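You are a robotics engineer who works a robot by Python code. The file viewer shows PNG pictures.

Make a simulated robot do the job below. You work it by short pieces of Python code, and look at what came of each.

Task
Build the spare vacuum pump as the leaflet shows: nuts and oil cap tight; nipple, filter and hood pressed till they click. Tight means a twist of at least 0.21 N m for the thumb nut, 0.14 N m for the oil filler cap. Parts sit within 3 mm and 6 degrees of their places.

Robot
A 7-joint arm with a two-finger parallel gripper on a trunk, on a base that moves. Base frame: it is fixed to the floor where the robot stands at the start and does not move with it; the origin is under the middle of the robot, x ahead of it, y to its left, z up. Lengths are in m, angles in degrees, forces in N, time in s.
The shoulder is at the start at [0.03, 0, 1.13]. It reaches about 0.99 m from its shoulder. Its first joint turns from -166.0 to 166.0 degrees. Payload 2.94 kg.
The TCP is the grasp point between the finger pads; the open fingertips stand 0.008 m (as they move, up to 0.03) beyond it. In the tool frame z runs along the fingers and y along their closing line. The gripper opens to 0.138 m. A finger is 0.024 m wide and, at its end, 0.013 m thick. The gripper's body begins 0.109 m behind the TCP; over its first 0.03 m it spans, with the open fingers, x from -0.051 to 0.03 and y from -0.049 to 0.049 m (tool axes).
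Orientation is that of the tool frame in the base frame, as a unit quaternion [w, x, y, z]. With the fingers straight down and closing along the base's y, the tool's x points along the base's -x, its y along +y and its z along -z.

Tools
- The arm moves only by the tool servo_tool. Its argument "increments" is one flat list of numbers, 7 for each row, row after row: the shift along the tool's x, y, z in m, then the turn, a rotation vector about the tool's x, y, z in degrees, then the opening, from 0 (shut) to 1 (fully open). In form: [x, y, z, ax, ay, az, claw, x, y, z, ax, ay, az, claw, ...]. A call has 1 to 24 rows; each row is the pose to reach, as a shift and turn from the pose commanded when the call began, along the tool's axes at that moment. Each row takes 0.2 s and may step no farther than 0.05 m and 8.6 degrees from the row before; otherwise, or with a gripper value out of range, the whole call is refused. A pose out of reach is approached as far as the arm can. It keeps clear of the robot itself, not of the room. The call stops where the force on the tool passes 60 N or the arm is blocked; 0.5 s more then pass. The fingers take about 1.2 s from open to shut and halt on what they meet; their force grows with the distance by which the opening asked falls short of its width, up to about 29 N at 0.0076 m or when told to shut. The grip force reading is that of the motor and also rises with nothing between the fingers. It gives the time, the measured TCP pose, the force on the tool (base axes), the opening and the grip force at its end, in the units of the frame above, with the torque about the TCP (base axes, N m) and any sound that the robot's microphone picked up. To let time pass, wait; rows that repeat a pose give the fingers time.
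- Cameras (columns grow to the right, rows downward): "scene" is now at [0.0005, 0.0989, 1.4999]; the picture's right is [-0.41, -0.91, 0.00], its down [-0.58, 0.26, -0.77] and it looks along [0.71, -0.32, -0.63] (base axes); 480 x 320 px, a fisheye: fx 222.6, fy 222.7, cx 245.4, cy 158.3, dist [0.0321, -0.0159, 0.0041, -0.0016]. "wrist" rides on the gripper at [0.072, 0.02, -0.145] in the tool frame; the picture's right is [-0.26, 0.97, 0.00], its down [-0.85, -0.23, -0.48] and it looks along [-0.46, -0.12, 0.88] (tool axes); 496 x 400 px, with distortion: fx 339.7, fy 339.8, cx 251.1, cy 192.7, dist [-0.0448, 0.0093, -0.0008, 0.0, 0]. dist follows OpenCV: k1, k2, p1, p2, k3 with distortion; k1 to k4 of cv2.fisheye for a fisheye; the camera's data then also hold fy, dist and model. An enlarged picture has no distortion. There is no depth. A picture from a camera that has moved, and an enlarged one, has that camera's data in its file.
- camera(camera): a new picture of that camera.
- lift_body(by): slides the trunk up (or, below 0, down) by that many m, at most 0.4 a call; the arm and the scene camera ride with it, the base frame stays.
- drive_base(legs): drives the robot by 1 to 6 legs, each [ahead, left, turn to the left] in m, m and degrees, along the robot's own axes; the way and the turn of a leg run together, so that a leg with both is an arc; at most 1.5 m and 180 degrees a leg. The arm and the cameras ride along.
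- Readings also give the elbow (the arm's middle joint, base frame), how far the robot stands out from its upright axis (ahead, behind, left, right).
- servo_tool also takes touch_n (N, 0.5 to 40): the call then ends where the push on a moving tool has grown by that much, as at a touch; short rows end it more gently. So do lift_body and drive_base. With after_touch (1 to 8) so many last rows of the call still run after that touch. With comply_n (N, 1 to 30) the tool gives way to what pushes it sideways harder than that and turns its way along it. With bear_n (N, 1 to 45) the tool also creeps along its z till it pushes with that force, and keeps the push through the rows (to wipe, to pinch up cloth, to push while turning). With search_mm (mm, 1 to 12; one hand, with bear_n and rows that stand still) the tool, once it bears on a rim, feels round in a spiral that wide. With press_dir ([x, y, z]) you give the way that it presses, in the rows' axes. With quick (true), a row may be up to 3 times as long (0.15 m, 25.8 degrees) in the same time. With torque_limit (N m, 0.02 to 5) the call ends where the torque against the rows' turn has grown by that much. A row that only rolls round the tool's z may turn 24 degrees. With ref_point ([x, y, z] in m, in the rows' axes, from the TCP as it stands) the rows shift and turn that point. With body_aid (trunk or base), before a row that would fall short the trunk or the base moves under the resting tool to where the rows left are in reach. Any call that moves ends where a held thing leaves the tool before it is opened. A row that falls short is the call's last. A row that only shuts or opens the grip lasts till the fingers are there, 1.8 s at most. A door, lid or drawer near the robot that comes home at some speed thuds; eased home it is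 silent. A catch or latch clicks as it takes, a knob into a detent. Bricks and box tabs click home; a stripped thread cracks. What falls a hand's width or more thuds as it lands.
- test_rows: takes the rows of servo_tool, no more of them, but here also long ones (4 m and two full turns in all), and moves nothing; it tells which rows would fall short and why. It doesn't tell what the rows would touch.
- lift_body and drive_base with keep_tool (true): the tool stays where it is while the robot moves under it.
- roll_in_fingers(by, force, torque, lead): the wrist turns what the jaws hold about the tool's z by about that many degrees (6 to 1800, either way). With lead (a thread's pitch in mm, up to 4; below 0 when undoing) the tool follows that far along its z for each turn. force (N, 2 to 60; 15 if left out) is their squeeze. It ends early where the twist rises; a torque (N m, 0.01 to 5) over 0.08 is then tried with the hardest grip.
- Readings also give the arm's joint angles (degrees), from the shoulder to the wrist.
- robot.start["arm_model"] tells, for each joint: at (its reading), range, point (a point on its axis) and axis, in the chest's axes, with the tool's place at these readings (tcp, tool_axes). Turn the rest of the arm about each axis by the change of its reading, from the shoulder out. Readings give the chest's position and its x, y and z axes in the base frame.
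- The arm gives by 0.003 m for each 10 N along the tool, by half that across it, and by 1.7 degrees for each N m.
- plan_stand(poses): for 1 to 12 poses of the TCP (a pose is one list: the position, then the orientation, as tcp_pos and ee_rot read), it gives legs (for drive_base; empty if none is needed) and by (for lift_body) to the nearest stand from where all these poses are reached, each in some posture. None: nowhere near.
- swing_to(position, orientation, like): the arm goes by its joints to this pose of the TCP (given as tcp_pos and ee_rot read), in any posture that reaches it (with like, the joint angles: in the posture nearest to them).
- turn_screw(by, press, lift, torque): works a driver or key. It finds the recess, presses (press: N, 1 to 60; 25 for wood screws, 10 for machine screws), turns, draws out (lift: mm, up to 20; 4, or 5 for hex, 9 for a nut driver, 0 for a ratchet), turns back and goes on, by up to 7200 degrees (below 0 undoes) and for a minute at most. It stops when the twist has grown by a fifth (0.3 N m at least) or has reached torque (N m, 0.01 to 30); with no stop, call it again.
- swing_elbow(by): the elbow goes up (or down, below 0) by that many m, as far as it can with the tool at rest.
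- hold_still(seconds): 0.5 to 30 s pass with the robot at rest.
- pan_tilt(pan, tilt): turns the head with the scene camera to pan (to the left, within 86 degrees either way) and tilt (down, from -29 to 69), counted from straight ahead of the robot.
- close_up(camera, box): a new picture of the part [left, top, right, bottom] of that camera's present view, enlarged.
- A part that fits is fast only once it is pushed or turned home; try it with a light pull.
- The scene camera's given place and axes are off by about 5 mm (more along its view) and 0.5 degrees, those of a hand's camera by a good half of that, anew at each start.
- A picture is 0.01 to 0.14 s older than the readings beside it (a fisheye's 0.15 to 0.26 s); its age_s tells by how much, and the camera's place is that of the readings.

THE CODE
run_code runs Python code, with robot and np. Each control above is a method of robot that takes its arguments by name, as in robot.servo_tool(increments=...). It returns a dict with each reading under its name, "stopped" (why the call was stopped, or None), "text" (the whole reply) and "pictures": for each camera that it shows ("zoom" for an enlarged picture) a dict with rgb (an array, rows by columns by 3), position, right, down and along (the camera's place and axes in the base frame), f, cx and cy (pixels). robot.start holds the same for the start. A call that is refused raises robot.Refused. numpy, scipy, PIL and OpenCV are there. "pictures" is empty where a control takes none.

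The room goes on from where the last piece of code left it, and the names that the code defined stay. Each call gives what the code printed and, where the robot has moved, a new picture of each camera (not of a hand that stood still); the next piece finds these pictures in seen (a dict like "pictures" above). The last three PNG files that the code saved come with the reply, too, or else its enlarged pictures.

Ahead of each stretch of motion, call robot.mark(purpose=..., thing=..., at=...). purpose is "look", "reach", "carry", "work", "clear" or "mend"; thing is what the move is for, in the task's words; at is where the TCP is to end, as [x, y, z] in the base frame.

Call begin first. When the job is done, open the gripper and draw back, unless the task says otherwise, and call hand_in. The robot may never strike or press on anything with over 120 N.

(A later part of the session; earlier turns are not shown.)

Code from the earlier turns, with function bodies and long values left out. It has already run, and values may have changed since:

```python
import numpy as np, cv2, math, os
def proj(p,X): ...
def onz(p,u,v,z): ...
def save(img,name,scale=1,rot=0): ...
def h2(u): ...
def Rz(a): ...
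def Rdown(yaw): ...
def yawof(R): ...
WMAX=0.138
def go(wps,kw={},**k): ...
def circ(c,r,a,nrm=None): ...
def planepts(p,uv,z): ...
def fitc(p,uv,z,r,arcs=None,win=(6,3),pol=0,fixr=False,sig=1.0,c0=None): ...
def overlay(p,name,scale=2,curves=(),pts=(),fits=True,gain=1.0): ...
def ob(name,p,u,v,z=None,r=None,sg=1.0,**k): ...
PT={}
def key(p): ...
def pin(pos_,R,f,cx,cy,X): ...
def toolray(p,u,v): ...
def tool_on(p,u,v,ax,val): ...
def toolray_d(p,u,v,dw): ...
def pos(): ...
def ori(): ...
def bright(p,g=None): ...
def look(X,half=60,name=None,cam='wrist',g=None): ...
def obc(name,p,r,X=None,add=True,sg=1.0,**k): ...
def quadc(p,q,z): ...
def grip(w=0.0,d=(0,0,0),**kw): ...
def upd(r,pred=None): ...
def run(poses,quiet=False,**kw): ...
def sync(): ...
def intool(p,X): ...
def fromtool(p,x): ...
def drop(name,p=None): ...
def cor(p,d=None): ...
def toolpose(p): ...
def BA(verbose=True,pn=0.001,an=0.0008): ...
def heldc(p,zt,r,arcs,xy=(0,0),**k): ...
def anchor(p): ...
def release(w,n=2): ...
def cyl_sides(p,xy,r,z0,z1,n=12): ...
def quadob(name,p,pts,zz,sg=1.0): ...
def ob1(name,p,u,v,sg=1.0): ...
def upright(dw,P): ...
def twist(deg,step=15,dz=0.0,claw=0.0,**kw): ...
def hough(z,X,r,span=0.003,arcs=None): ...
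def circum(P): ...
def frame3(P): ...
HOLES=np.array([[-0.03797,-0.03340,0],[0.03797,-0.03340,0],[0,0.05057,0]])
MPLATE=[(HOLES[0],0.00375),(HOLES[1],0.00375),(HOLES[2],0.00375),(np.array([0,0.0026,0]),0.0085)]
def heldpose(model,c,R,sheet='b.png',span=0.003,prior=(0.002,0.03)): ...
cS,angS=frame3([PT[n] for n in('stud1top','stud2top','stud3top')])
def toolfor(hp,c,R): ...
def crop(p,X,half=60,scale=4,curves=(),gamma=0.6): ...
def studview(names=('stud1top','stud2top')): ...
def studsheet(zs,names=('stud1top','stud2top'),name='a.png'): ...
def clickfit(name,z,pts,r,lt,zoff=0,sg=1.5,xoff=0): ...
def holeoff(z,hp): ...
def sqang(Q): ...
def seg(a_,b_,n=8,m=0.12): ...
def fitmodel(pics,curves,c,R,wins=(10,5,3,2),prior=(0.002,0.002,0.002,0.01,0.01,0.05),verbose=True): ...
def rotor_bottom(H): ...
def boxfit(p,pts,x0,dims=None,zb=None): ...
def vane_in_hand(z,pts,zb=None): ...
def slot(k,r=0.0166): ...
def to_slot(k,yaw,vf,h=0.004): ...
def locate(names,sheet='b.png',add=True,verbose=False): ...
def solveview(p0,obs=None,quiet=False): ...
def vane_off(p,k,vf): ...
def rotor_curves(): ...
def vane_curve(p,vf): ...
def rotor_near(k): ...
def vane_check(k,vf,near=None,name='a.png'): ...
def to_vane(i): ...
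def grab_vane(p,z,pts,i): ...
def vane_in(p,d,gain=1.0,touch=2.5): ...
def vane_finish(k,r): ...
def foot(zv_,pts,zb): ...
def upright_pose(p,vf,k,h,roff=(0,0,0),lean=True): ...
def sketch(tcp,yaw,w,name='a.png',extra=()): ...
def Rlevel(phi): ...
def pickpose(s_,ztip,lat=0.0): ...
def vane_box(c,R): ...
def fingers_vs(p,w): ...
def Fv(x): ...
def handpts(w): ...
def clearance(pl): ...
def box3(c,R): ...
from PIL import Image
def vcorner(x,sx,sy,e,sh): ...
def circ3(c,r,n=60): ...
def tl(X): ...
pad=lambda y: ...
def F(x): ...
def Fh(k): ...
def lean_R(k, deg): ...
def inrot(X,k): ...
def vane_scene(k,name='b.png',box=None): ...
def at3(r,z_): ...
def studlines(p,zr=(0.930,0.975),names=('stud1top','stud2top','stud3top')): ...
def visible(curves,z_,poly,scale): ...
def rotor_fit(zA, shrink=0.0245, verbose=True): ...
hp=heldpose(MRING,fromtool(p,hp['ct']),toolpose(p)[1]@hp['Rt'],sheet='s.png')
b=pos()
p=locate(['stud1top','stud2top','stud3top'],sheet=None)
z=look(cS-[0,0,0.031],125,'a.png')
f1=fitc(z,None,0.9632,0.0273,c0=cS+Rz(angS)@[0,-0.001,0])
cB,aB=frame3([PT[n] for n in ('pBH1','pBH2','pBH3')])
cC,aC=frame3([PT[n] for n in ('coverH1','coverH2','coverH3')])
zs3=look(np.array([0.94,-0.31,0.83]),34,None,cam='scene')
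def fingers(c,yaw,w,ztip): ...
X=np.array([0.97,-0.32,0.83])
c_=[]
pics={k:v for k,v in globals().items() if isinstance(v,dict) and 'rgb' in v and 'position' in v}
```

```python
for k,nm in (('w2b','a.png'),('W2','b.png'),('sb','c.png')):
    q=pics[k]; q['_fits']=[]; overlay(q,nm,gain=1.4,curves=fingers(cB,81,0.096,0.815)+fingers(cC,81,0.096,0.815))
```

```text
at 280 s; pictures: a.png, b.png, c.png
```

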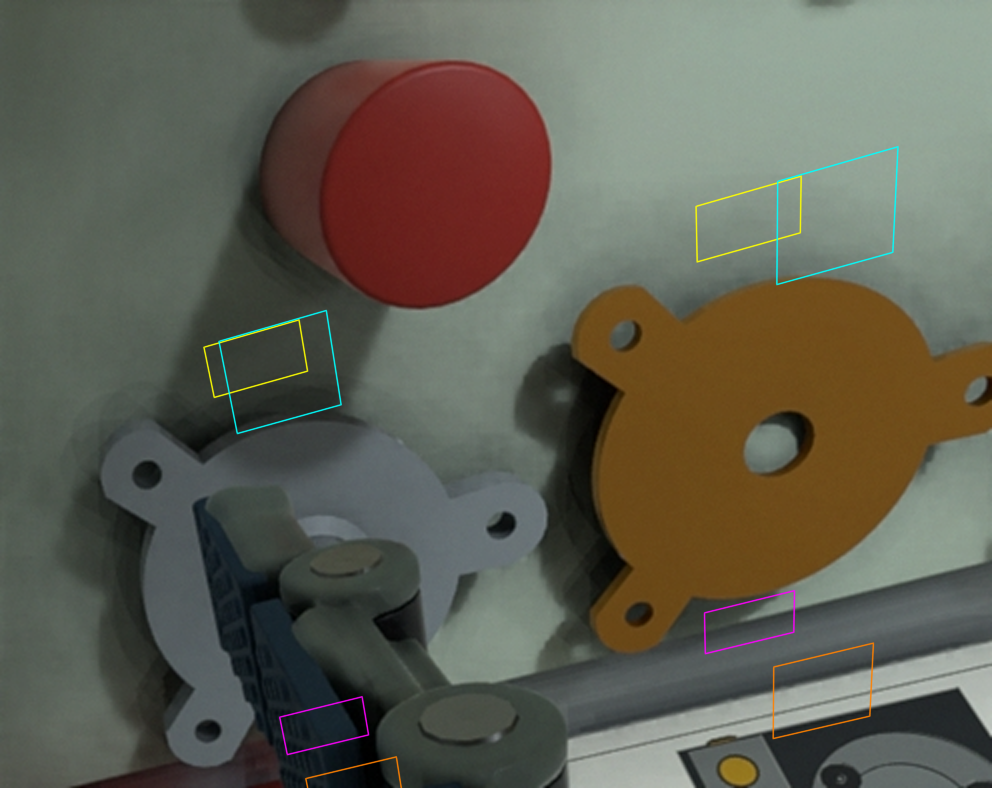

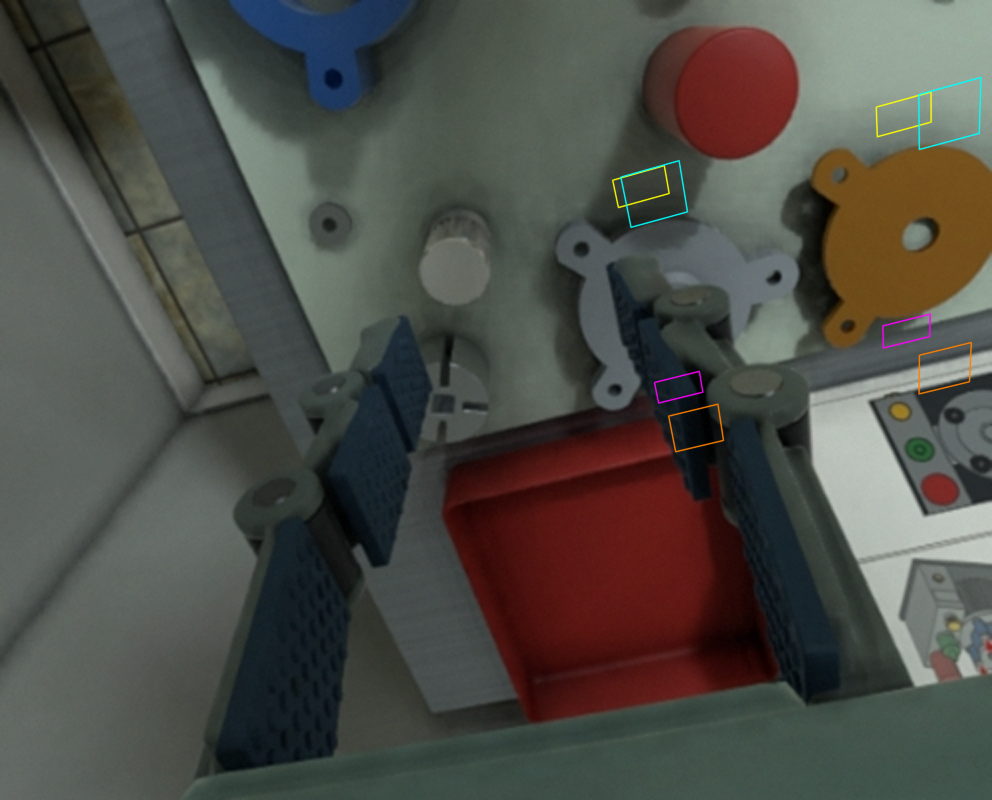

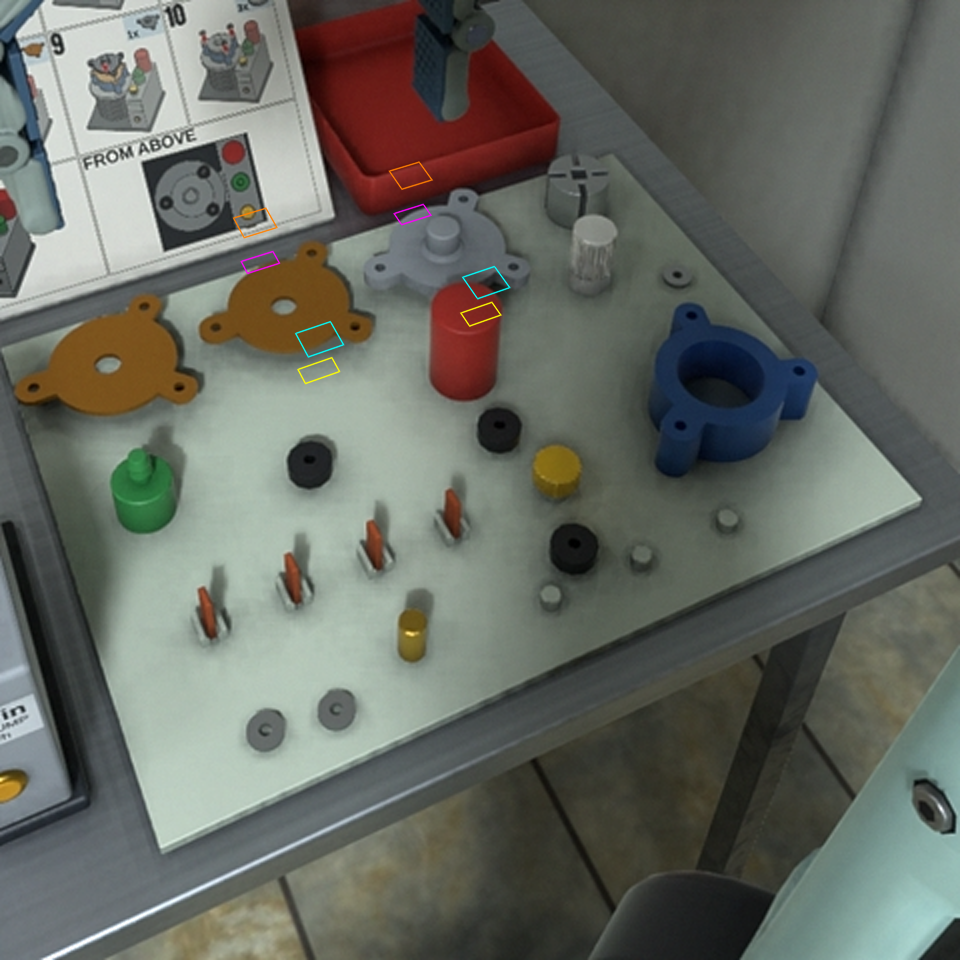

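```python
anchor(p); p0=pos()
G_=cB+Rz(aB)@[0,-0.001,0]; G_[2]=0.8435
robot.mark(purpose='reach',thing='second plate',at=list(G_))
r=go([[p0[0],p0[1],1.065],[0.885,-0.11,1.055],[G_[0]-0.001,G_[1],0.93],G_+[-0.001,0,0]],yaw=aB+90,w=0.097,w_span=(0.2,0.6),rot_span=(0.15,0.8),blend=[0.022,0.06,0.035])
p=locate(['pBH1','pBH2','pBH3','coverH1','coverH2','coverH3','nutA'],sheet='b.png'); print(intool(p,G_)*1e3)
```

```text
t 283.5 stop: None | pos [0.9186, -0.2482, 0.8403] yaw 81.1 tilt [0.09 0.07] | F [0.3, -0.4, 0.0] M [0.0, 0.01, 0.0] | w 0.0968 g 0.1 | q [19.7, 51.9, 15.8, 83.0, -16.8, 47.4, -89.5] el [0.6426, -0.201, 1.3212]
   >> joints allow a turn about the tool's z of: [310.0, -110.0]
  marks ['pBH1', 'pBH2', 'pBH3', 'coverH3']
view: tool [ 0.9184 -0.2485  0.8409] yaw 81.14 tilt [0.06 0.22] corr mm [-0.91 -0.91 -0.42] sd [0.14 0.14 0.11] res [0.9 1.9 0.7 2. ]
[-0.6414 -1.3309 -2.5636]
at 283 s; pictures: scene, wrist, b.png
```

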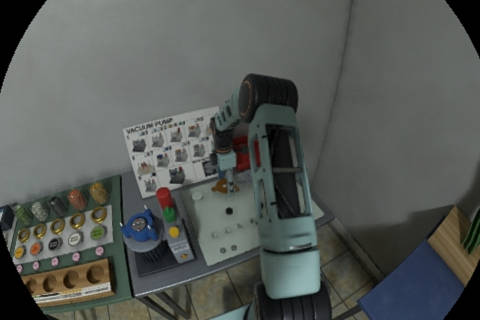

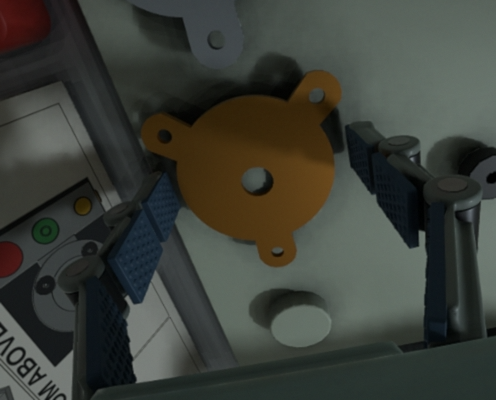

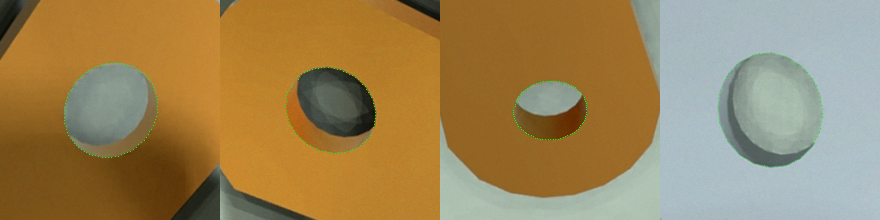

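```python
anchor(p); tg=G_.copy(); tg[2]=0.8445
r=run([(tg,Rdown(aB+90),0.088/WMAX),(tg,Rdown(aB+90),0)])
p=locate(['coverH1','coverH2','coverH3','nutA'],sheet=None)
hp=heldpose(MPLATE,cB,Rz(aB))
```

```text
t 284.9 stop: None | pos [0.9186, -0.2476, 0.8449] yaw 81.1 tilt [0.09 0.07] | F [0.7, 0.2, -0.3] M [-0.01, 0.01, 0.0] | w 0.0789 g 28.8 | q [19.7, 51.5, 15.9, 83.0, -16.7, 47.8, -89.4] el [0.6445, -0.1973, 1.3272]
   >> joints allow a turn about the tool's z of: [310.0, -110.0]
  marks ['coverH3']
view: tool [ 0.9196 -0.2478  0.8448] yaw 81.13 tilt [0.16 0.03] corr mm [-0.14 -0.73 -0.34] sd [0.16 0.46 0.93] res [0.]
   hole d 7.54 inl 1.00 sc 1.00 
   hole d 7.52 inl 0.98 sc 0.94 
   hole d 7.52 inl 1.00 sc 0.97 
   hole d 17.04 inl 1.00 sc 0.97 
part at [ 0.9196 -0.2472  0.8247] yaw -8.94 lean [-0.08  0.24] in tool mm [-0.59  0.07 20.11] sd [0.03 0.05 0.12] [0.09 0.34 0.06] res [-0.1 -0.1  0.  -0.1 -0.  -0.1  0.1  0.3]
at 285 s; pictures: scene, wrist, s.png, b.png
```

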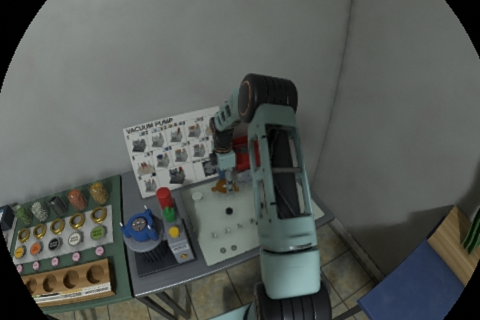

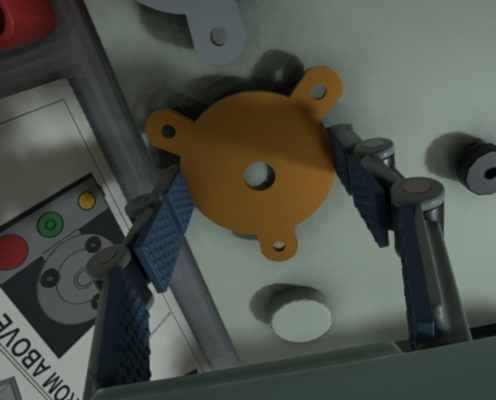

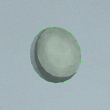

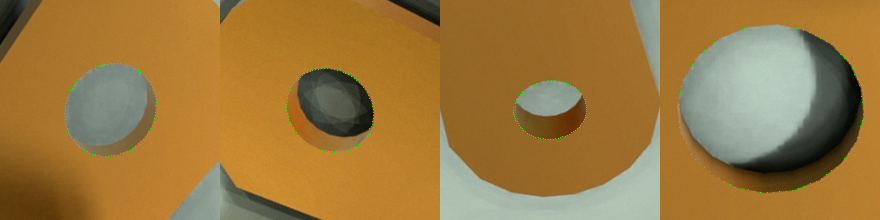

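```python
anchor(p); p0=pos()
T,Rt=toolfor(hp,cS+[0,0,0.0085],Rz(angS)); Rt=Rdown(yawof(Rt)); T=cS+[0,0,0.0085]-Rt@hp['ct']; print(T,yawof(Rt))
robot.mark(purpose='carry',thing='second plate',at=[T[0],T[1],0.991])
r=go([[p0[0],p0[1],0.97],[0.885,-0.15,1.062],[T[0],T[1],1.06],T],R=Rt,blend=[0.06,0.04,0.018],rot_span=(0.12,0.85))
p=sync(); hp=heldpose(MPLATE,fromtool(p,hp['ct']),toolpose(p)[1]@hp['Rt'],sheet='s.png')
zs=studview(); studsheet(zs)
zs3=look(cS+[0,0,-0.005],24,'b.png',cam='scene')
```

```text
[0.8076 0.1135 1.0225] 80.64008061207322
t 288.5 stop: None | pos [0.8083, 0.1138, 1.022] yaw 80.4 tilt [0. 0.] | F [-0.4, -0.3, -1.2] M [-0.01, -0.02, -0.01] | w 0.0789 g 28.0 | q [-8.3, 21.9, 28.7, 103.3, -12.2, 57.9, -48.8] el [0.5366, -0.0476, 1.4537]
   >> joints allow a turn about the tool's z of: [240.0, -160.0]
   hole d 7.49 inl 1.00 sc 1.00 
   hole d 7.51 inl 0.99 sc 0.99 
   hole d 7.48 inl 1.00 sc 1.00 
   hole d 16.99 inl 0.98 sc 1.00 
part at [0.8077 0.1158 1.0021] yaw -9.56 lean [0.05 0.18] in tool mm [-0.6   0.08 20.09] sd [0.03 0.05 0.12] [0.09 0.34 0.06] res [ 0.1 -0.2  0.2  0.  -0.  -0.1 -0.2  0.2]
at 289 s; pictures: scene, wrist, s.png, a.png, b.png
```

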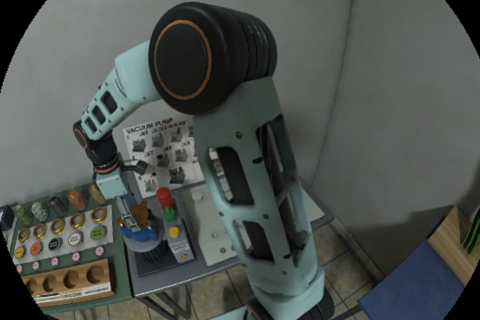

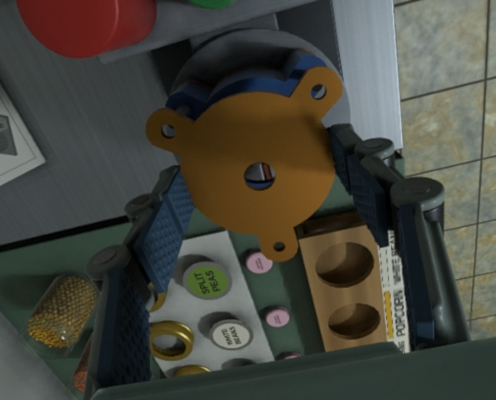

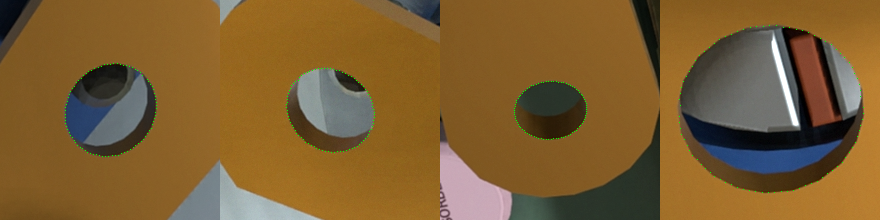

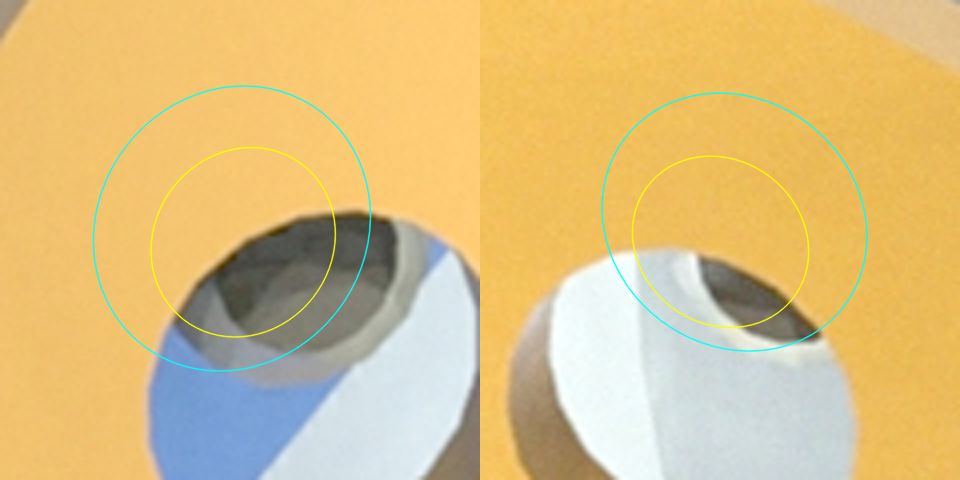

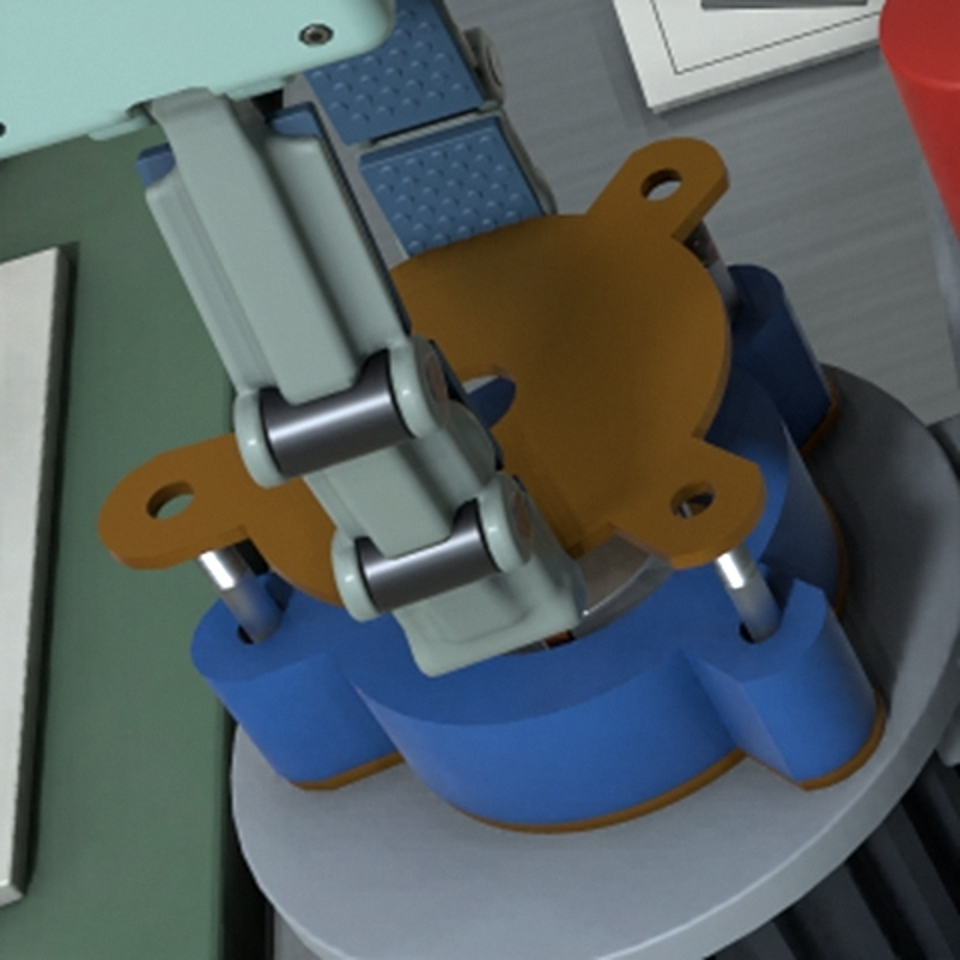

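```python
lt1=crop(zs[0],PT['stud1top'])[1]; lt2=crop(zs[1],PT['stud2top'])[1]; print(lt1,lt2)
clickfit('stud1top',zs[0],[(215,280),(243,330),(300,353),(350,340),(390,290),(397,240)],0.00198,lt1)
clickfit('stud2top',zs[1],[(697,258),(720,305),(770,338),(820,340)],0.00198,lt2,xoff=480)
solveview(p); c=holeoff(p,hp); print(np.round((c-cS)*1e3,2))
```

```text
(184, 139, 4) (189, 138, 4)
stud1top [-1.14  0.91  0.  ] [ 0.01 -0.04 -0.01  0.04 -0.01 -0.03]
stud2top [-1.17  0.92  0.  ] [ 0.03 -0.02 -0.02  0.03]
view: tool [0.8088 0.1143 1.0223] yaw 80.51 tilt [0.06 0.07] corr mm [-1.4  -0.28 -0.22] sd [0.16 0.16 0.27] res [0.  0.1]
holes - studs mm [array([1.31, 0.73, 8.56]), array([1.1 , 0.74, 8.29]), array([1.33, 0.69, 8.17])]
[1.18 0.81 8.28]
at 289 s; pictures: none, as the robot has not moved
```

```python
anchor(p); b=pos()+[-0.0019,-0.0004,0]
zend=0.9632+0.0037+0.0201-0.001
zz=[b[2]-0.0005,b[2]-0.002,b[2]-0.0045,b[2]-0.008]+list(np.arange(b[2]-0.013,zend+0.007,-0.005))+[zend+0.006,zend+0.004,zend+0.002,zend]
r=run([([b[0],b[1],q],ori(),0) for q in zz],touch_n=4)
p=locate(['stud1top','stud2top','stud3top'],sheet=None); c=holeoff(p,hp); print(c)
zs3=look(cS+[0,0,-0.03],24,'b.png',cam='scene')
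```

```text
t 291.2 stop: stopped in row 11: the force on the tool changed by as much as was asked; the commanded pose now lies on the row's line, as far along as the tool got | pos [0.8065, 0.114, 0.9921] yaw 80.4 tilt [0. 0.] | F [0.8, -0.5, 0.2] M [0.0, 0.06, 0.01] | w 0.0789 g 28.2 | q [-9.0, 24.1, 27.8, 105.6, -13.7, 53.6, -47.7] el [0.5481, -0.0447, 1.4478]
   >> joints allow a turn about the tool's z of: [280.0, -160.0]
   >> stopped in row 11: the force on the tool changed by as much as was asked; the commanded pose now lies on the row's line, as far along as the tool got
  marks ['stud1top', 'stud2top', 'stud3top']
view: tool [0.8073 0.113  0.9922] yaw 80.51 tilt [-0.    0.07] corr mm [ 0.46 -0.6   0.26] sd [0.13 0.12 0.1 ] res [0.3 0.3 0.5]
holes - studs mm [array([ -0.17,  -0.54, -21.51]), array([ -0.38,  -0.54, -21.85]), array([ -0.14,  -0.59, -21.96])]
[0.8073 0.1136 0.9721]
at 291 s; pictures: scene, wrist, s.png, b.png
```

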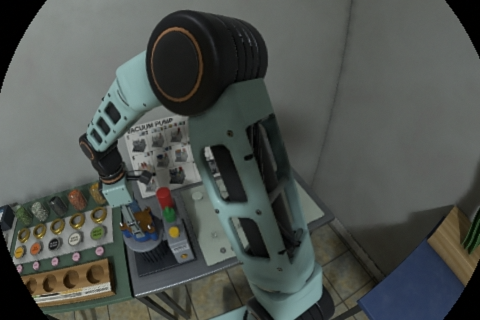

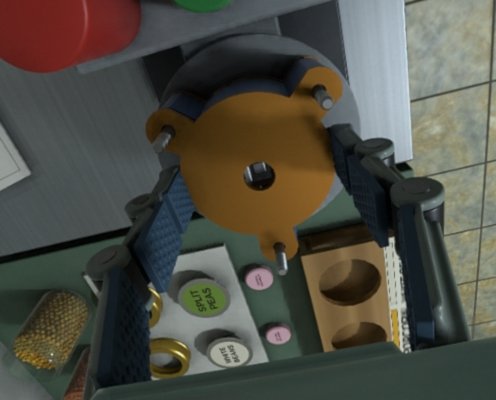

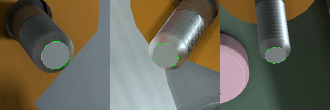

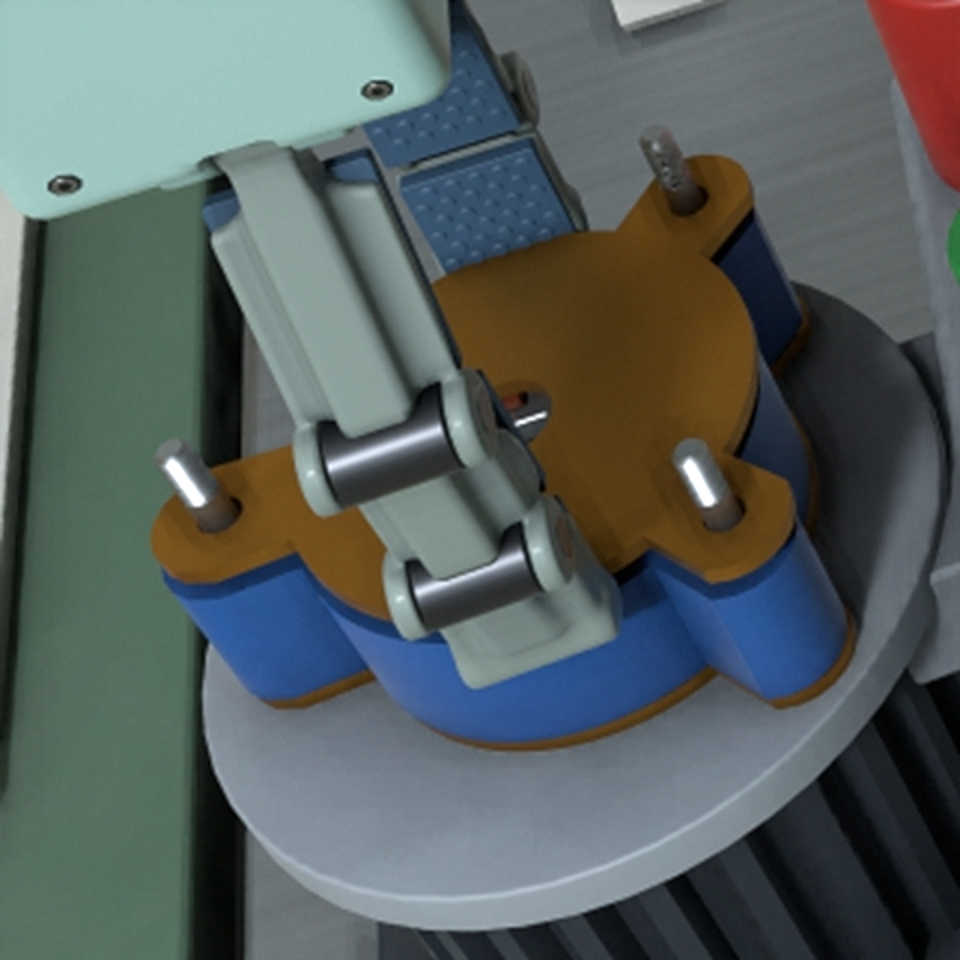

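```python
anchor(p); robot.mark(purpose='clear',thing='second plate',at=list(pos()+[0,0,0.07]))
r=grip(0.090)
p=locate(['stud1top','stud2top','stud3top'],sheet=None)
z=look(cS-[0,0,0.027],125,'a.png')
f1=fitc(z,None,0.967,0.041,c0=cS+Rz(angS)@[0,-0.001,0],arcs=[(angS+10,angS+65),(angS+115,angS+170),(angS+240,angS+300)]); print(f1['c'],f1['r']*2e3,f1['res'])
zs3=look(cS+[0,0,-0.03],24,'b.png',cam='scene')
```

```text
t 291.8 stop: None | pos [0.8065, 0.114, 0.9921] yaw 80.4 tilt [-0.16  0.01] | F [-0.2, -0.5, -0.3] M [0.01, -0.01, 0.05] | w 0.0899 g 0.0 | q [-9.0, 24.1, 27.8, 105.6, -13.7, 53.6, -47.7] el [0.5481, -0.0447, 1.4478]
   >> mean force: [-0.19, -0.02, -0.32]
   >> joints allow a turn about the tool's z of: [280.0, -160.0]
  marks ['stud1top', 'stud3top', 'stud2top']
view: tool [0.8073 0.113  0.9921] yaw 80.51 tilt [-0.02  0.07] corr mm [ 0.47 -0.64  0.31] sd [0.13 0.12 0.1 ] res [0.3 0.5 0.3]
[0.8072 0.1139 0.967 ] 82.05523879079027 0.003812814851249326
at 292 s; pictures: scene, wrist, s.png, a.png, b.png
```

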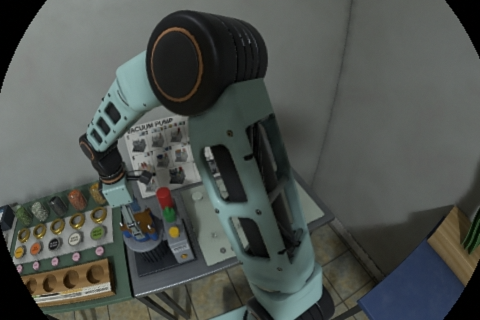

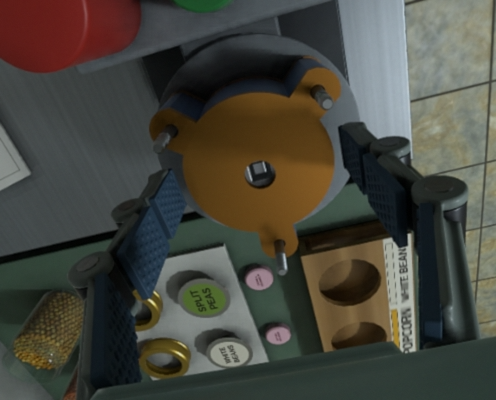

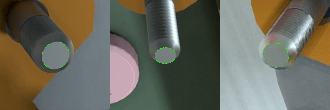

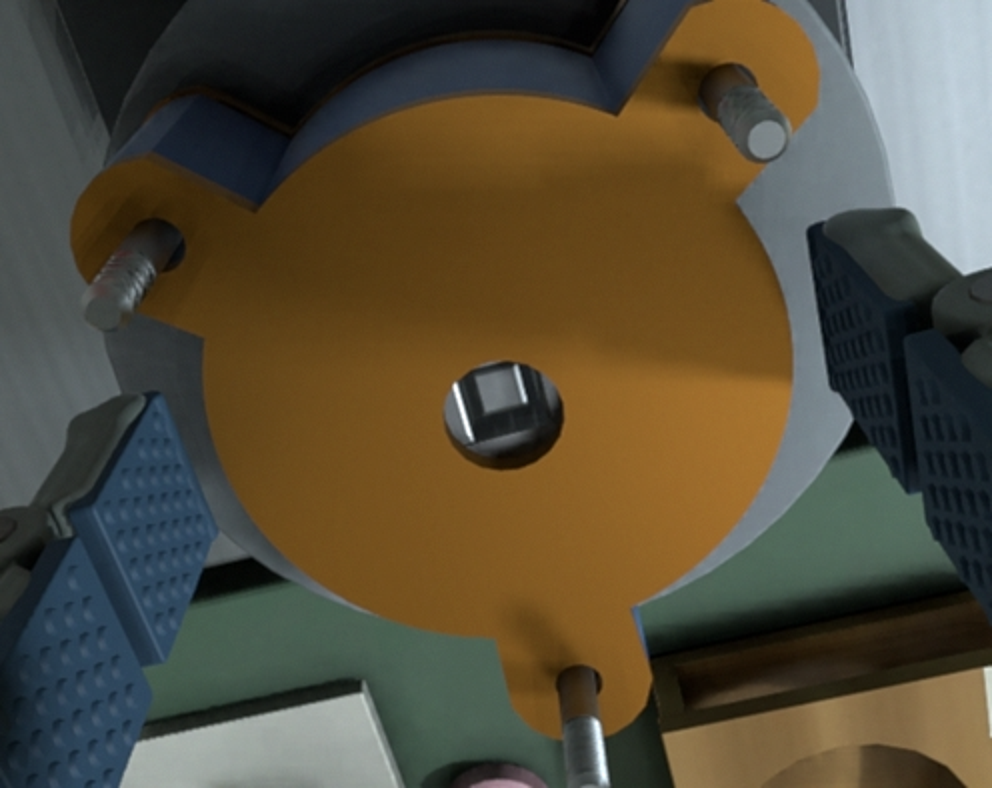

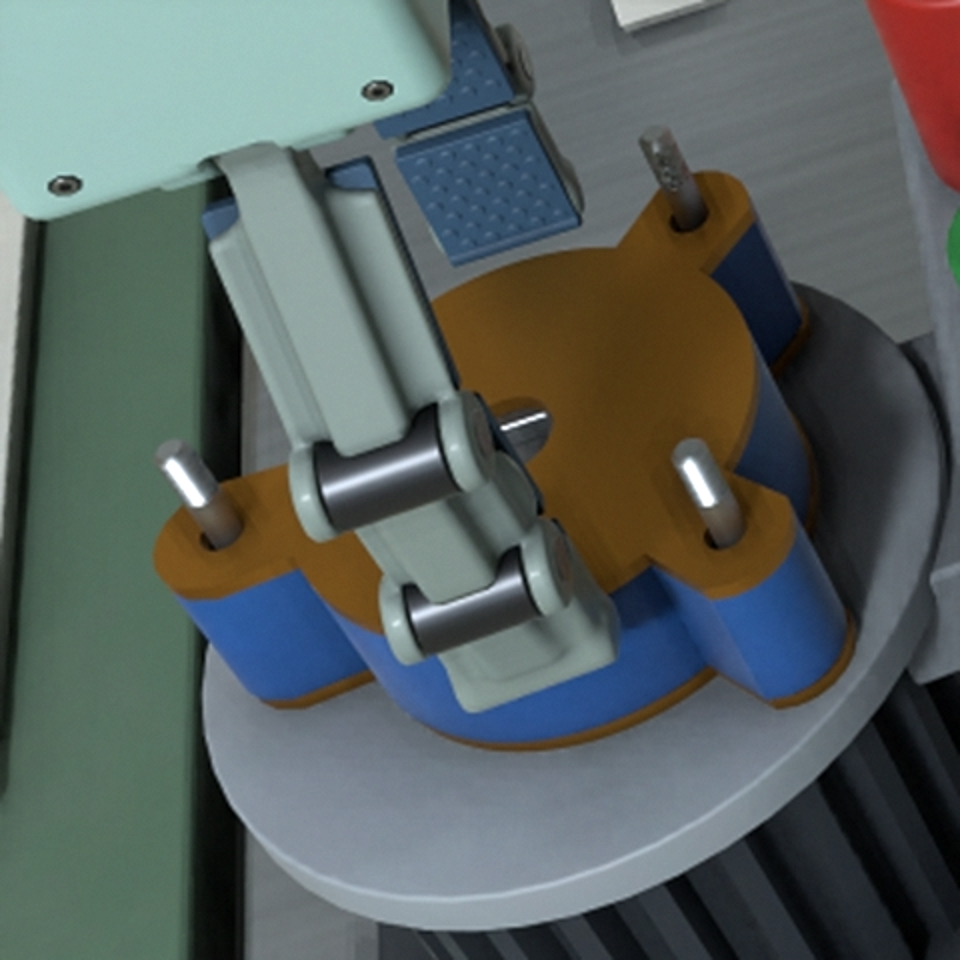

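```python
ims=[]
for k in ('sb','wc','w2b'):
    q=pics[k]; a=np.linspace(0,360,50)
    cv_=[circ(cC+Rz(aC)@[0,0.0027,dz],0.0105,a) for dz in (0,0.018)]
    u,v=proj(cor(q),cC+[0,0,0.008])[0]; hw=int(0.045*q['f']/np.linalg.norm(cC-q['position']))
    im=np.array(Image.fromarray(bright(q,None)).crop((int(u)-hw,int(v)-hw,int(u)+hw,int(v)+hw)).resize((500,500),Image.BICUBIC)); s_=500/(2*hw)
    for c_ in cv_:
        uv=(proj(cor(q),c_)-[int(u)-hw,int(v)-hw]+0.5)*s_; cv2.polylines(im,[np.int32(uv)],False,(255,255,0),1)
    ims.append(im)
save(np.hstack(ims),'a.png')
```

```text
at 292 s; pictures: a.png
```

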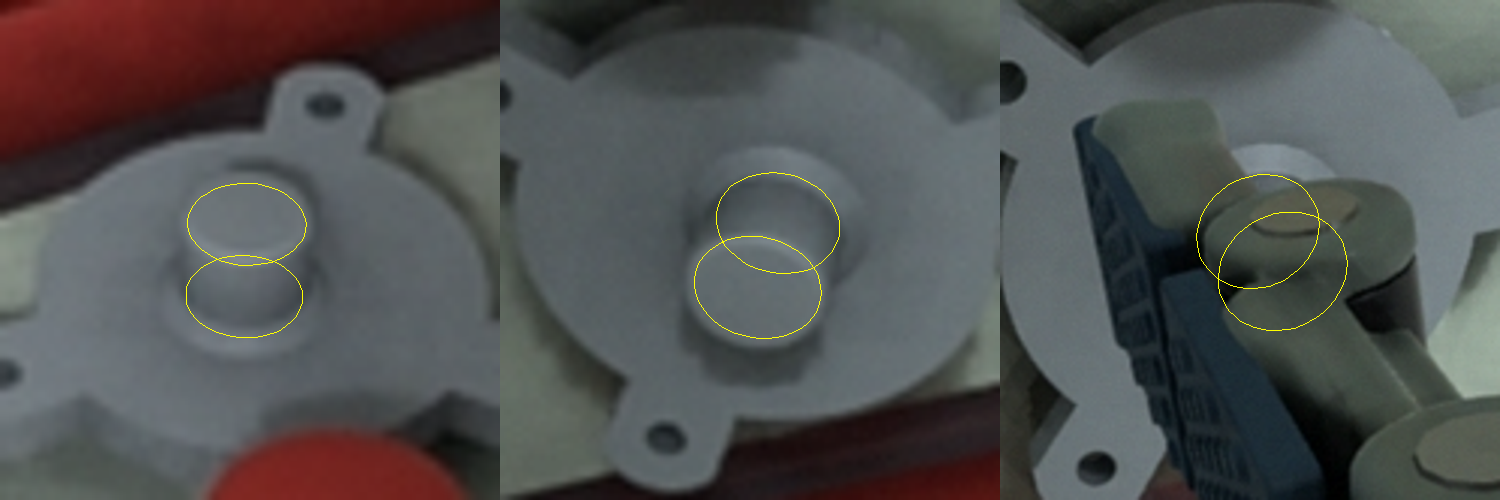

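```python
anchor(p); p0=pos()
G_=cC+Rz(aC)@[0,0.0027,0]; G_[2]=0.867
robot.mark(purpose='reach',thing='cover',at=list(G_))
r=go([[p0[0],p0[1],1.065],[0.865,-0.12,1.058],[G_[0],G_[1],0.95],G_],yaw=aC+90,w=0.042,w_span=(0.2,0.7),rot_span=(0.15,0.8),blend=[0.022,0.06,0.04])
p=locate(['coverH1','coverH2','coverH3','nutB','washerC'],sheet='b.png'); print(intool(p,G_)*1e3)
z=look(cC+[0,0,0.01],60,'a.png')
```

```text
t 295.9 stop: None | pos [0.9005, -0.3624, 0.8674] yaw 81.2 tilt [0.01 0.16] | F [0.3, 0.0, 0.5] M [-0.01, 0.03, 0.01] | w 0.0424 g 0.1 | q [28.7, 53.7, 14.5, 73.6, -14.2, 54.5, -103.0] el [0.6214, -0.2416, 1.3181]
   >> joints allow a turn about the tool's z of: [310.0, -90.0]
  marks ['coverH1', 'coverH2', 'coverH3']
view: tool [ 0.9013 -0.3627  0.8669] yaw 81.13 tilt [-0.06  0.17] corr mm [-1.4   0.73 -0.06] sd [0.19 0.16 0.15] res [1.1 1.7 1.1]
[-0.5097 -0.1437 -0.1238]
at 296 s; pictures: scene, wrist, b.png, a.png
```

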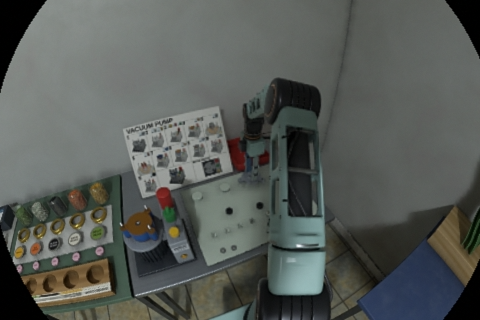

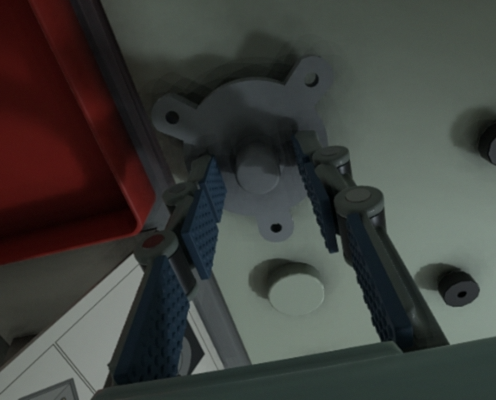

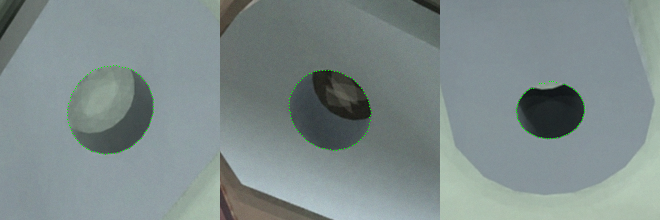

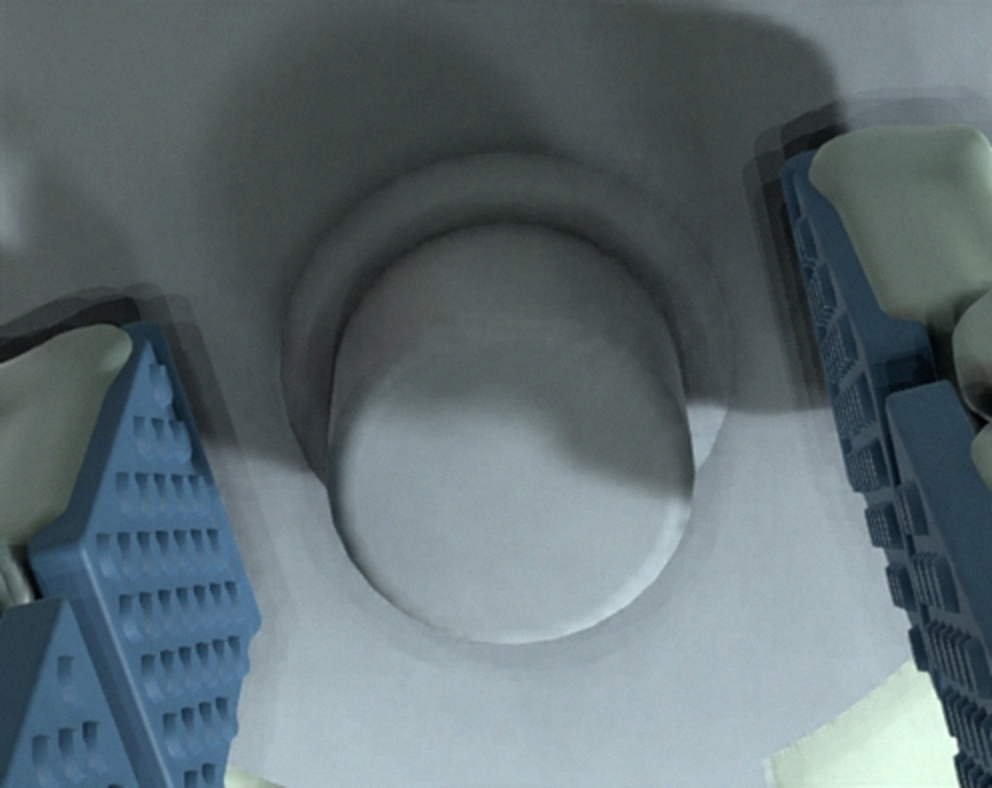

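```python
anchor(p); tg=pos()+[0,0.0003,-0.0015]
r=run([(tg,ori(),0.032/WMAX),(tg,ori(),0)])
p=sync(); MCOV=[(h,0.00375) for h in HOLES]
hp=heldpose(MCOV,cC,Rz(aC))
```

```text
t 296.6 stop: None | pos [0.9006, -0.3623, 0.8652] yaw 81.4 tilt [-0.07  0.09] | F [0.5, 0.3, 1.7] M [0.0, 0.05, -0.01] | w 0.024 g 28.9 | q [28.7, 53.8, 14.5, 73.5, -14.3, 54.5, -103.0] el [0.628, -0.2432, 1.3162]
   >> joints allow a turn about the tool's z of: [310.0, -90.0]
   hole d 7.51 inl 1.00 sc 0.98 
   hole d 7.52 inl 1.00 sc 1.00 
   hole d 7.47 inl 0.99 sc 0.95 
part at [ 0.9001 -0.3644  0.8309] yaw -8.90 lean [-0.25  0.15] in tool mm [ 2.24  0.11 35.57] sd [0.04 0.05 0.14] [0.11 0.48 0.08] res [-0.  0. -0. -0.  0. -0.]
at 297 s; pictures: scene, wrist, b.png
```

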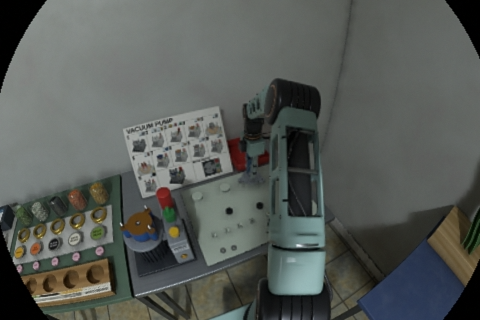

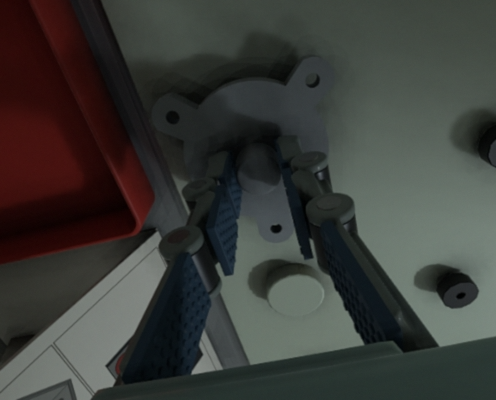

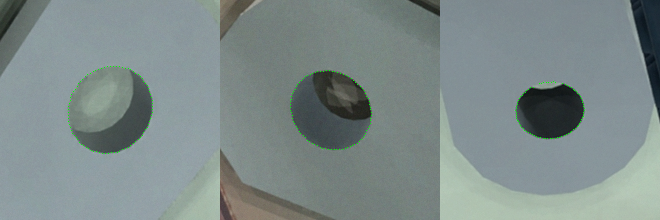

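```python
p0=pos()
T,Rt=toolfor(hp,cS+[0,0,0.0155],Rz(angS)); Rt=Rdown(yawof(Rt)); T=cS+[0,0,0.0155]-Rt@hp['ct']; print(T,yawof(Rt))
robot.mark(purpose='carry',thing='cover',at=[T[0],T[1],1.0125])
r=go([[p0[0],p0[1],0.98],[0.865,-0.16,1.082],[T[0],T[1],1.08],T],R=Rt,blend=[0.06,0.04,0.018],rot_span=(0.12,0.85))
p=sync(); hp=heldpose(MCOV,fromtool(p,hp['ct']),toolpose(p)[1]@hp['Rt'],sheet='s.png')
z=look(cS-[0,0.03,0.03],100); overlay(z,'a.png',gain=1.4,curves=studlines(p,(0.967,0.992))[:4])
zs3=look(cS+[0,0,-0.005],24,'b.png',cam='scene')
```

```text
[0.8081 0.1163 1.045 ] 80.9027434355618
t 300.8 stop: None | pos [0.81, 0.1177, 1.0423] yaw 80.9 tilt [ 0.16 -0.01] | F [-0.6, -0.4, -0.5] M [0.03, -0.02, 0.01] | w 0.024 g 28.7 | q [-8.4, 20.8, 29.1, 101.2, -11.5, 60.8, -49.3] el [0.5314, -0.0423, 1.4564]
   >> joints allow a turn about the tool's z of: [240.0, -160.0]
   hole d 7.49 inl 1.00 sc 1.00 
   hole d 7.49 inl 1.00 sc 1.00 
   hole d 7.45 inl 1.00 sc 1.00 
part at [0.8102 0.1165 1.0081] yaw -9.36 lean [0.01 0.22] in tool mm [ 2.24  0.07 35.53] sd [0.04 0.05 0.15] [0.1  0.47 0.07] res [ 0. -0.  0.  0. -0.  0.]
at 301 s; pictures: scene, wrist, s.png, a.png, b.png
```

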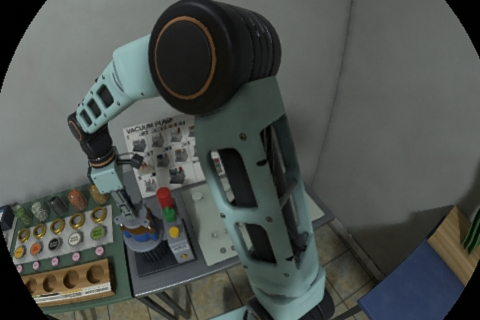

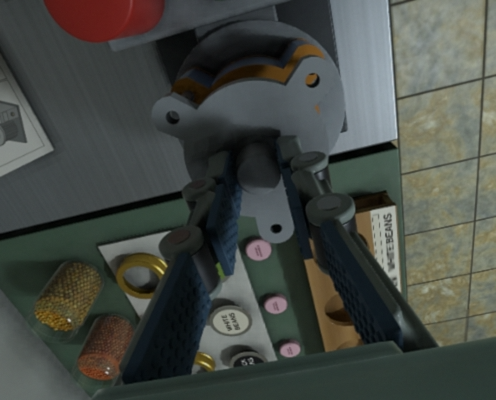

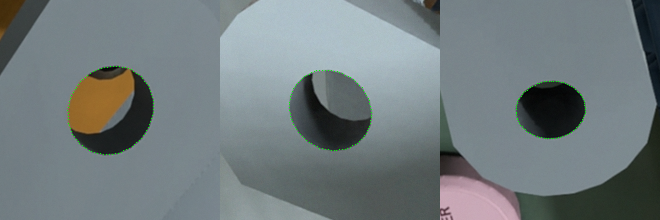

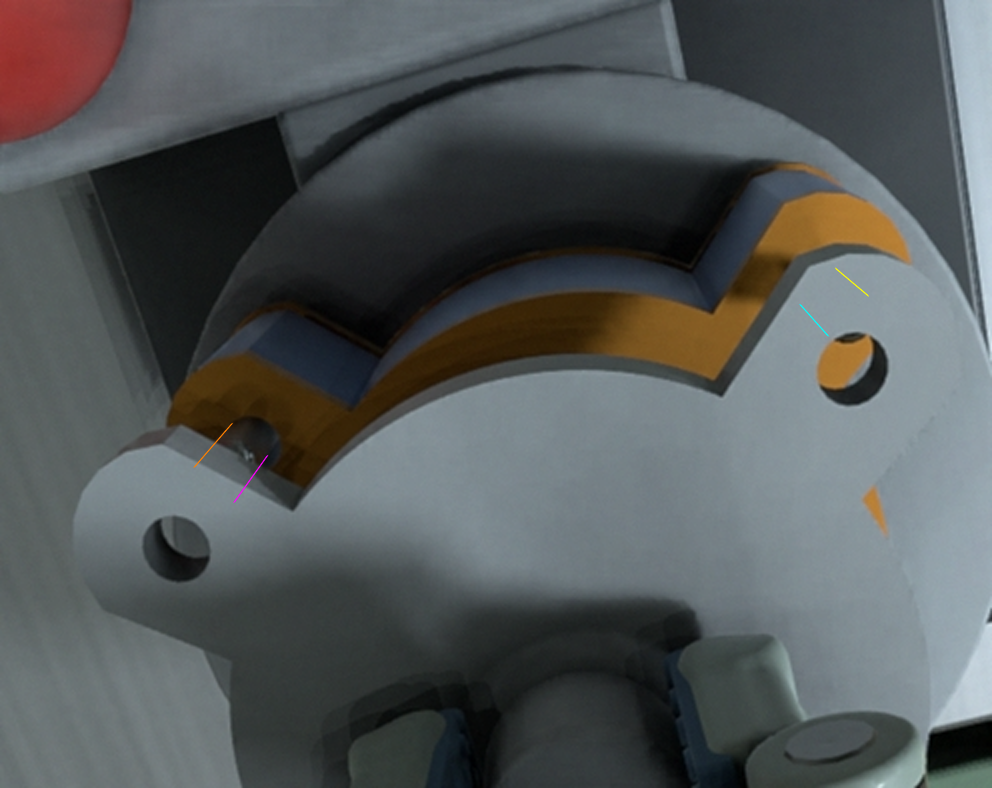

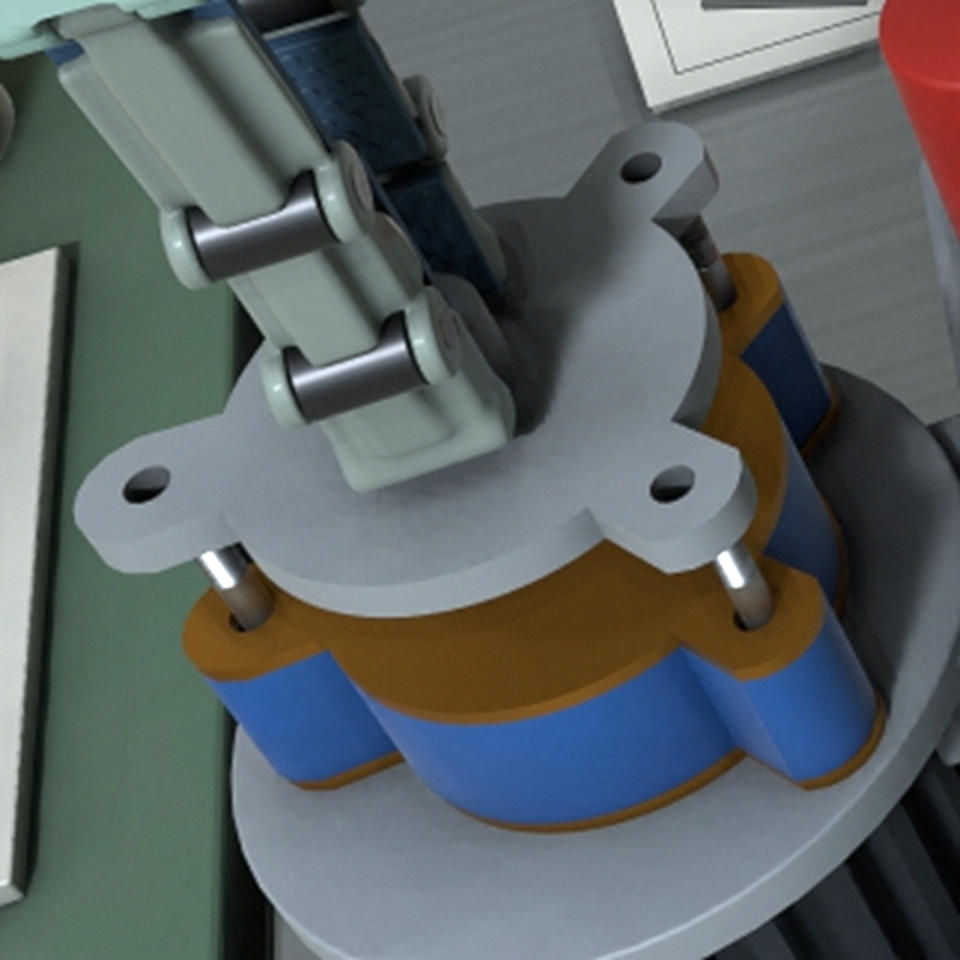

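```python
pc=cor(z)
cov=[Rz(-angS)@(onz(pc,h2(u),h2(v),hp['c'][2])-hp['c']) for u,v in [(722,395),(293,510)]]
plb=[Rz(-angS)@(onz(pc,h2(u),h2(v),0.967)-[0.8074,0.1149,0.967]) for u,v in [(712,310),(350,406)]]
print(np.round(np.array(cov)*1e3,2),np.round(np.array(plb)*1e3,2))
off=Rz(angS)@(np.mean(plb,0)-np.mean(cov,0)); print('world seen off',off*1e3,'cover - studs',(hp['c']-off-cS)*1e3)
pc=cor(zs3)
for n,(u,v) in [('stud1top',(672,484)),('stud2top',(641,167)),('stud3top',(147,485))]:
    print(n,np.round((onz(pc,h2(u),h2(v),hp['c'][2])-PT[n])*1e3,1))
zs=studview(); studsheet(zs)
```

```text
[[-24.1  -34.35   0.  ]
 [ 24.06 -34.22   0.  ]] [[-24.32 -34.56   0.  ]
 [ 24.11 -34.86   0.  ]]
world seen off [-0.1522 -0.4053  0.    ] cover - studs [ 2.7603  2.799  14.1605]
stud1top [ 2.2  2.9 14.3]
stud2top [ 2.6  2.9 14.1]
stud3top [ 2.1  3.1 14.2]
at 301 s; pictures: a.png
```

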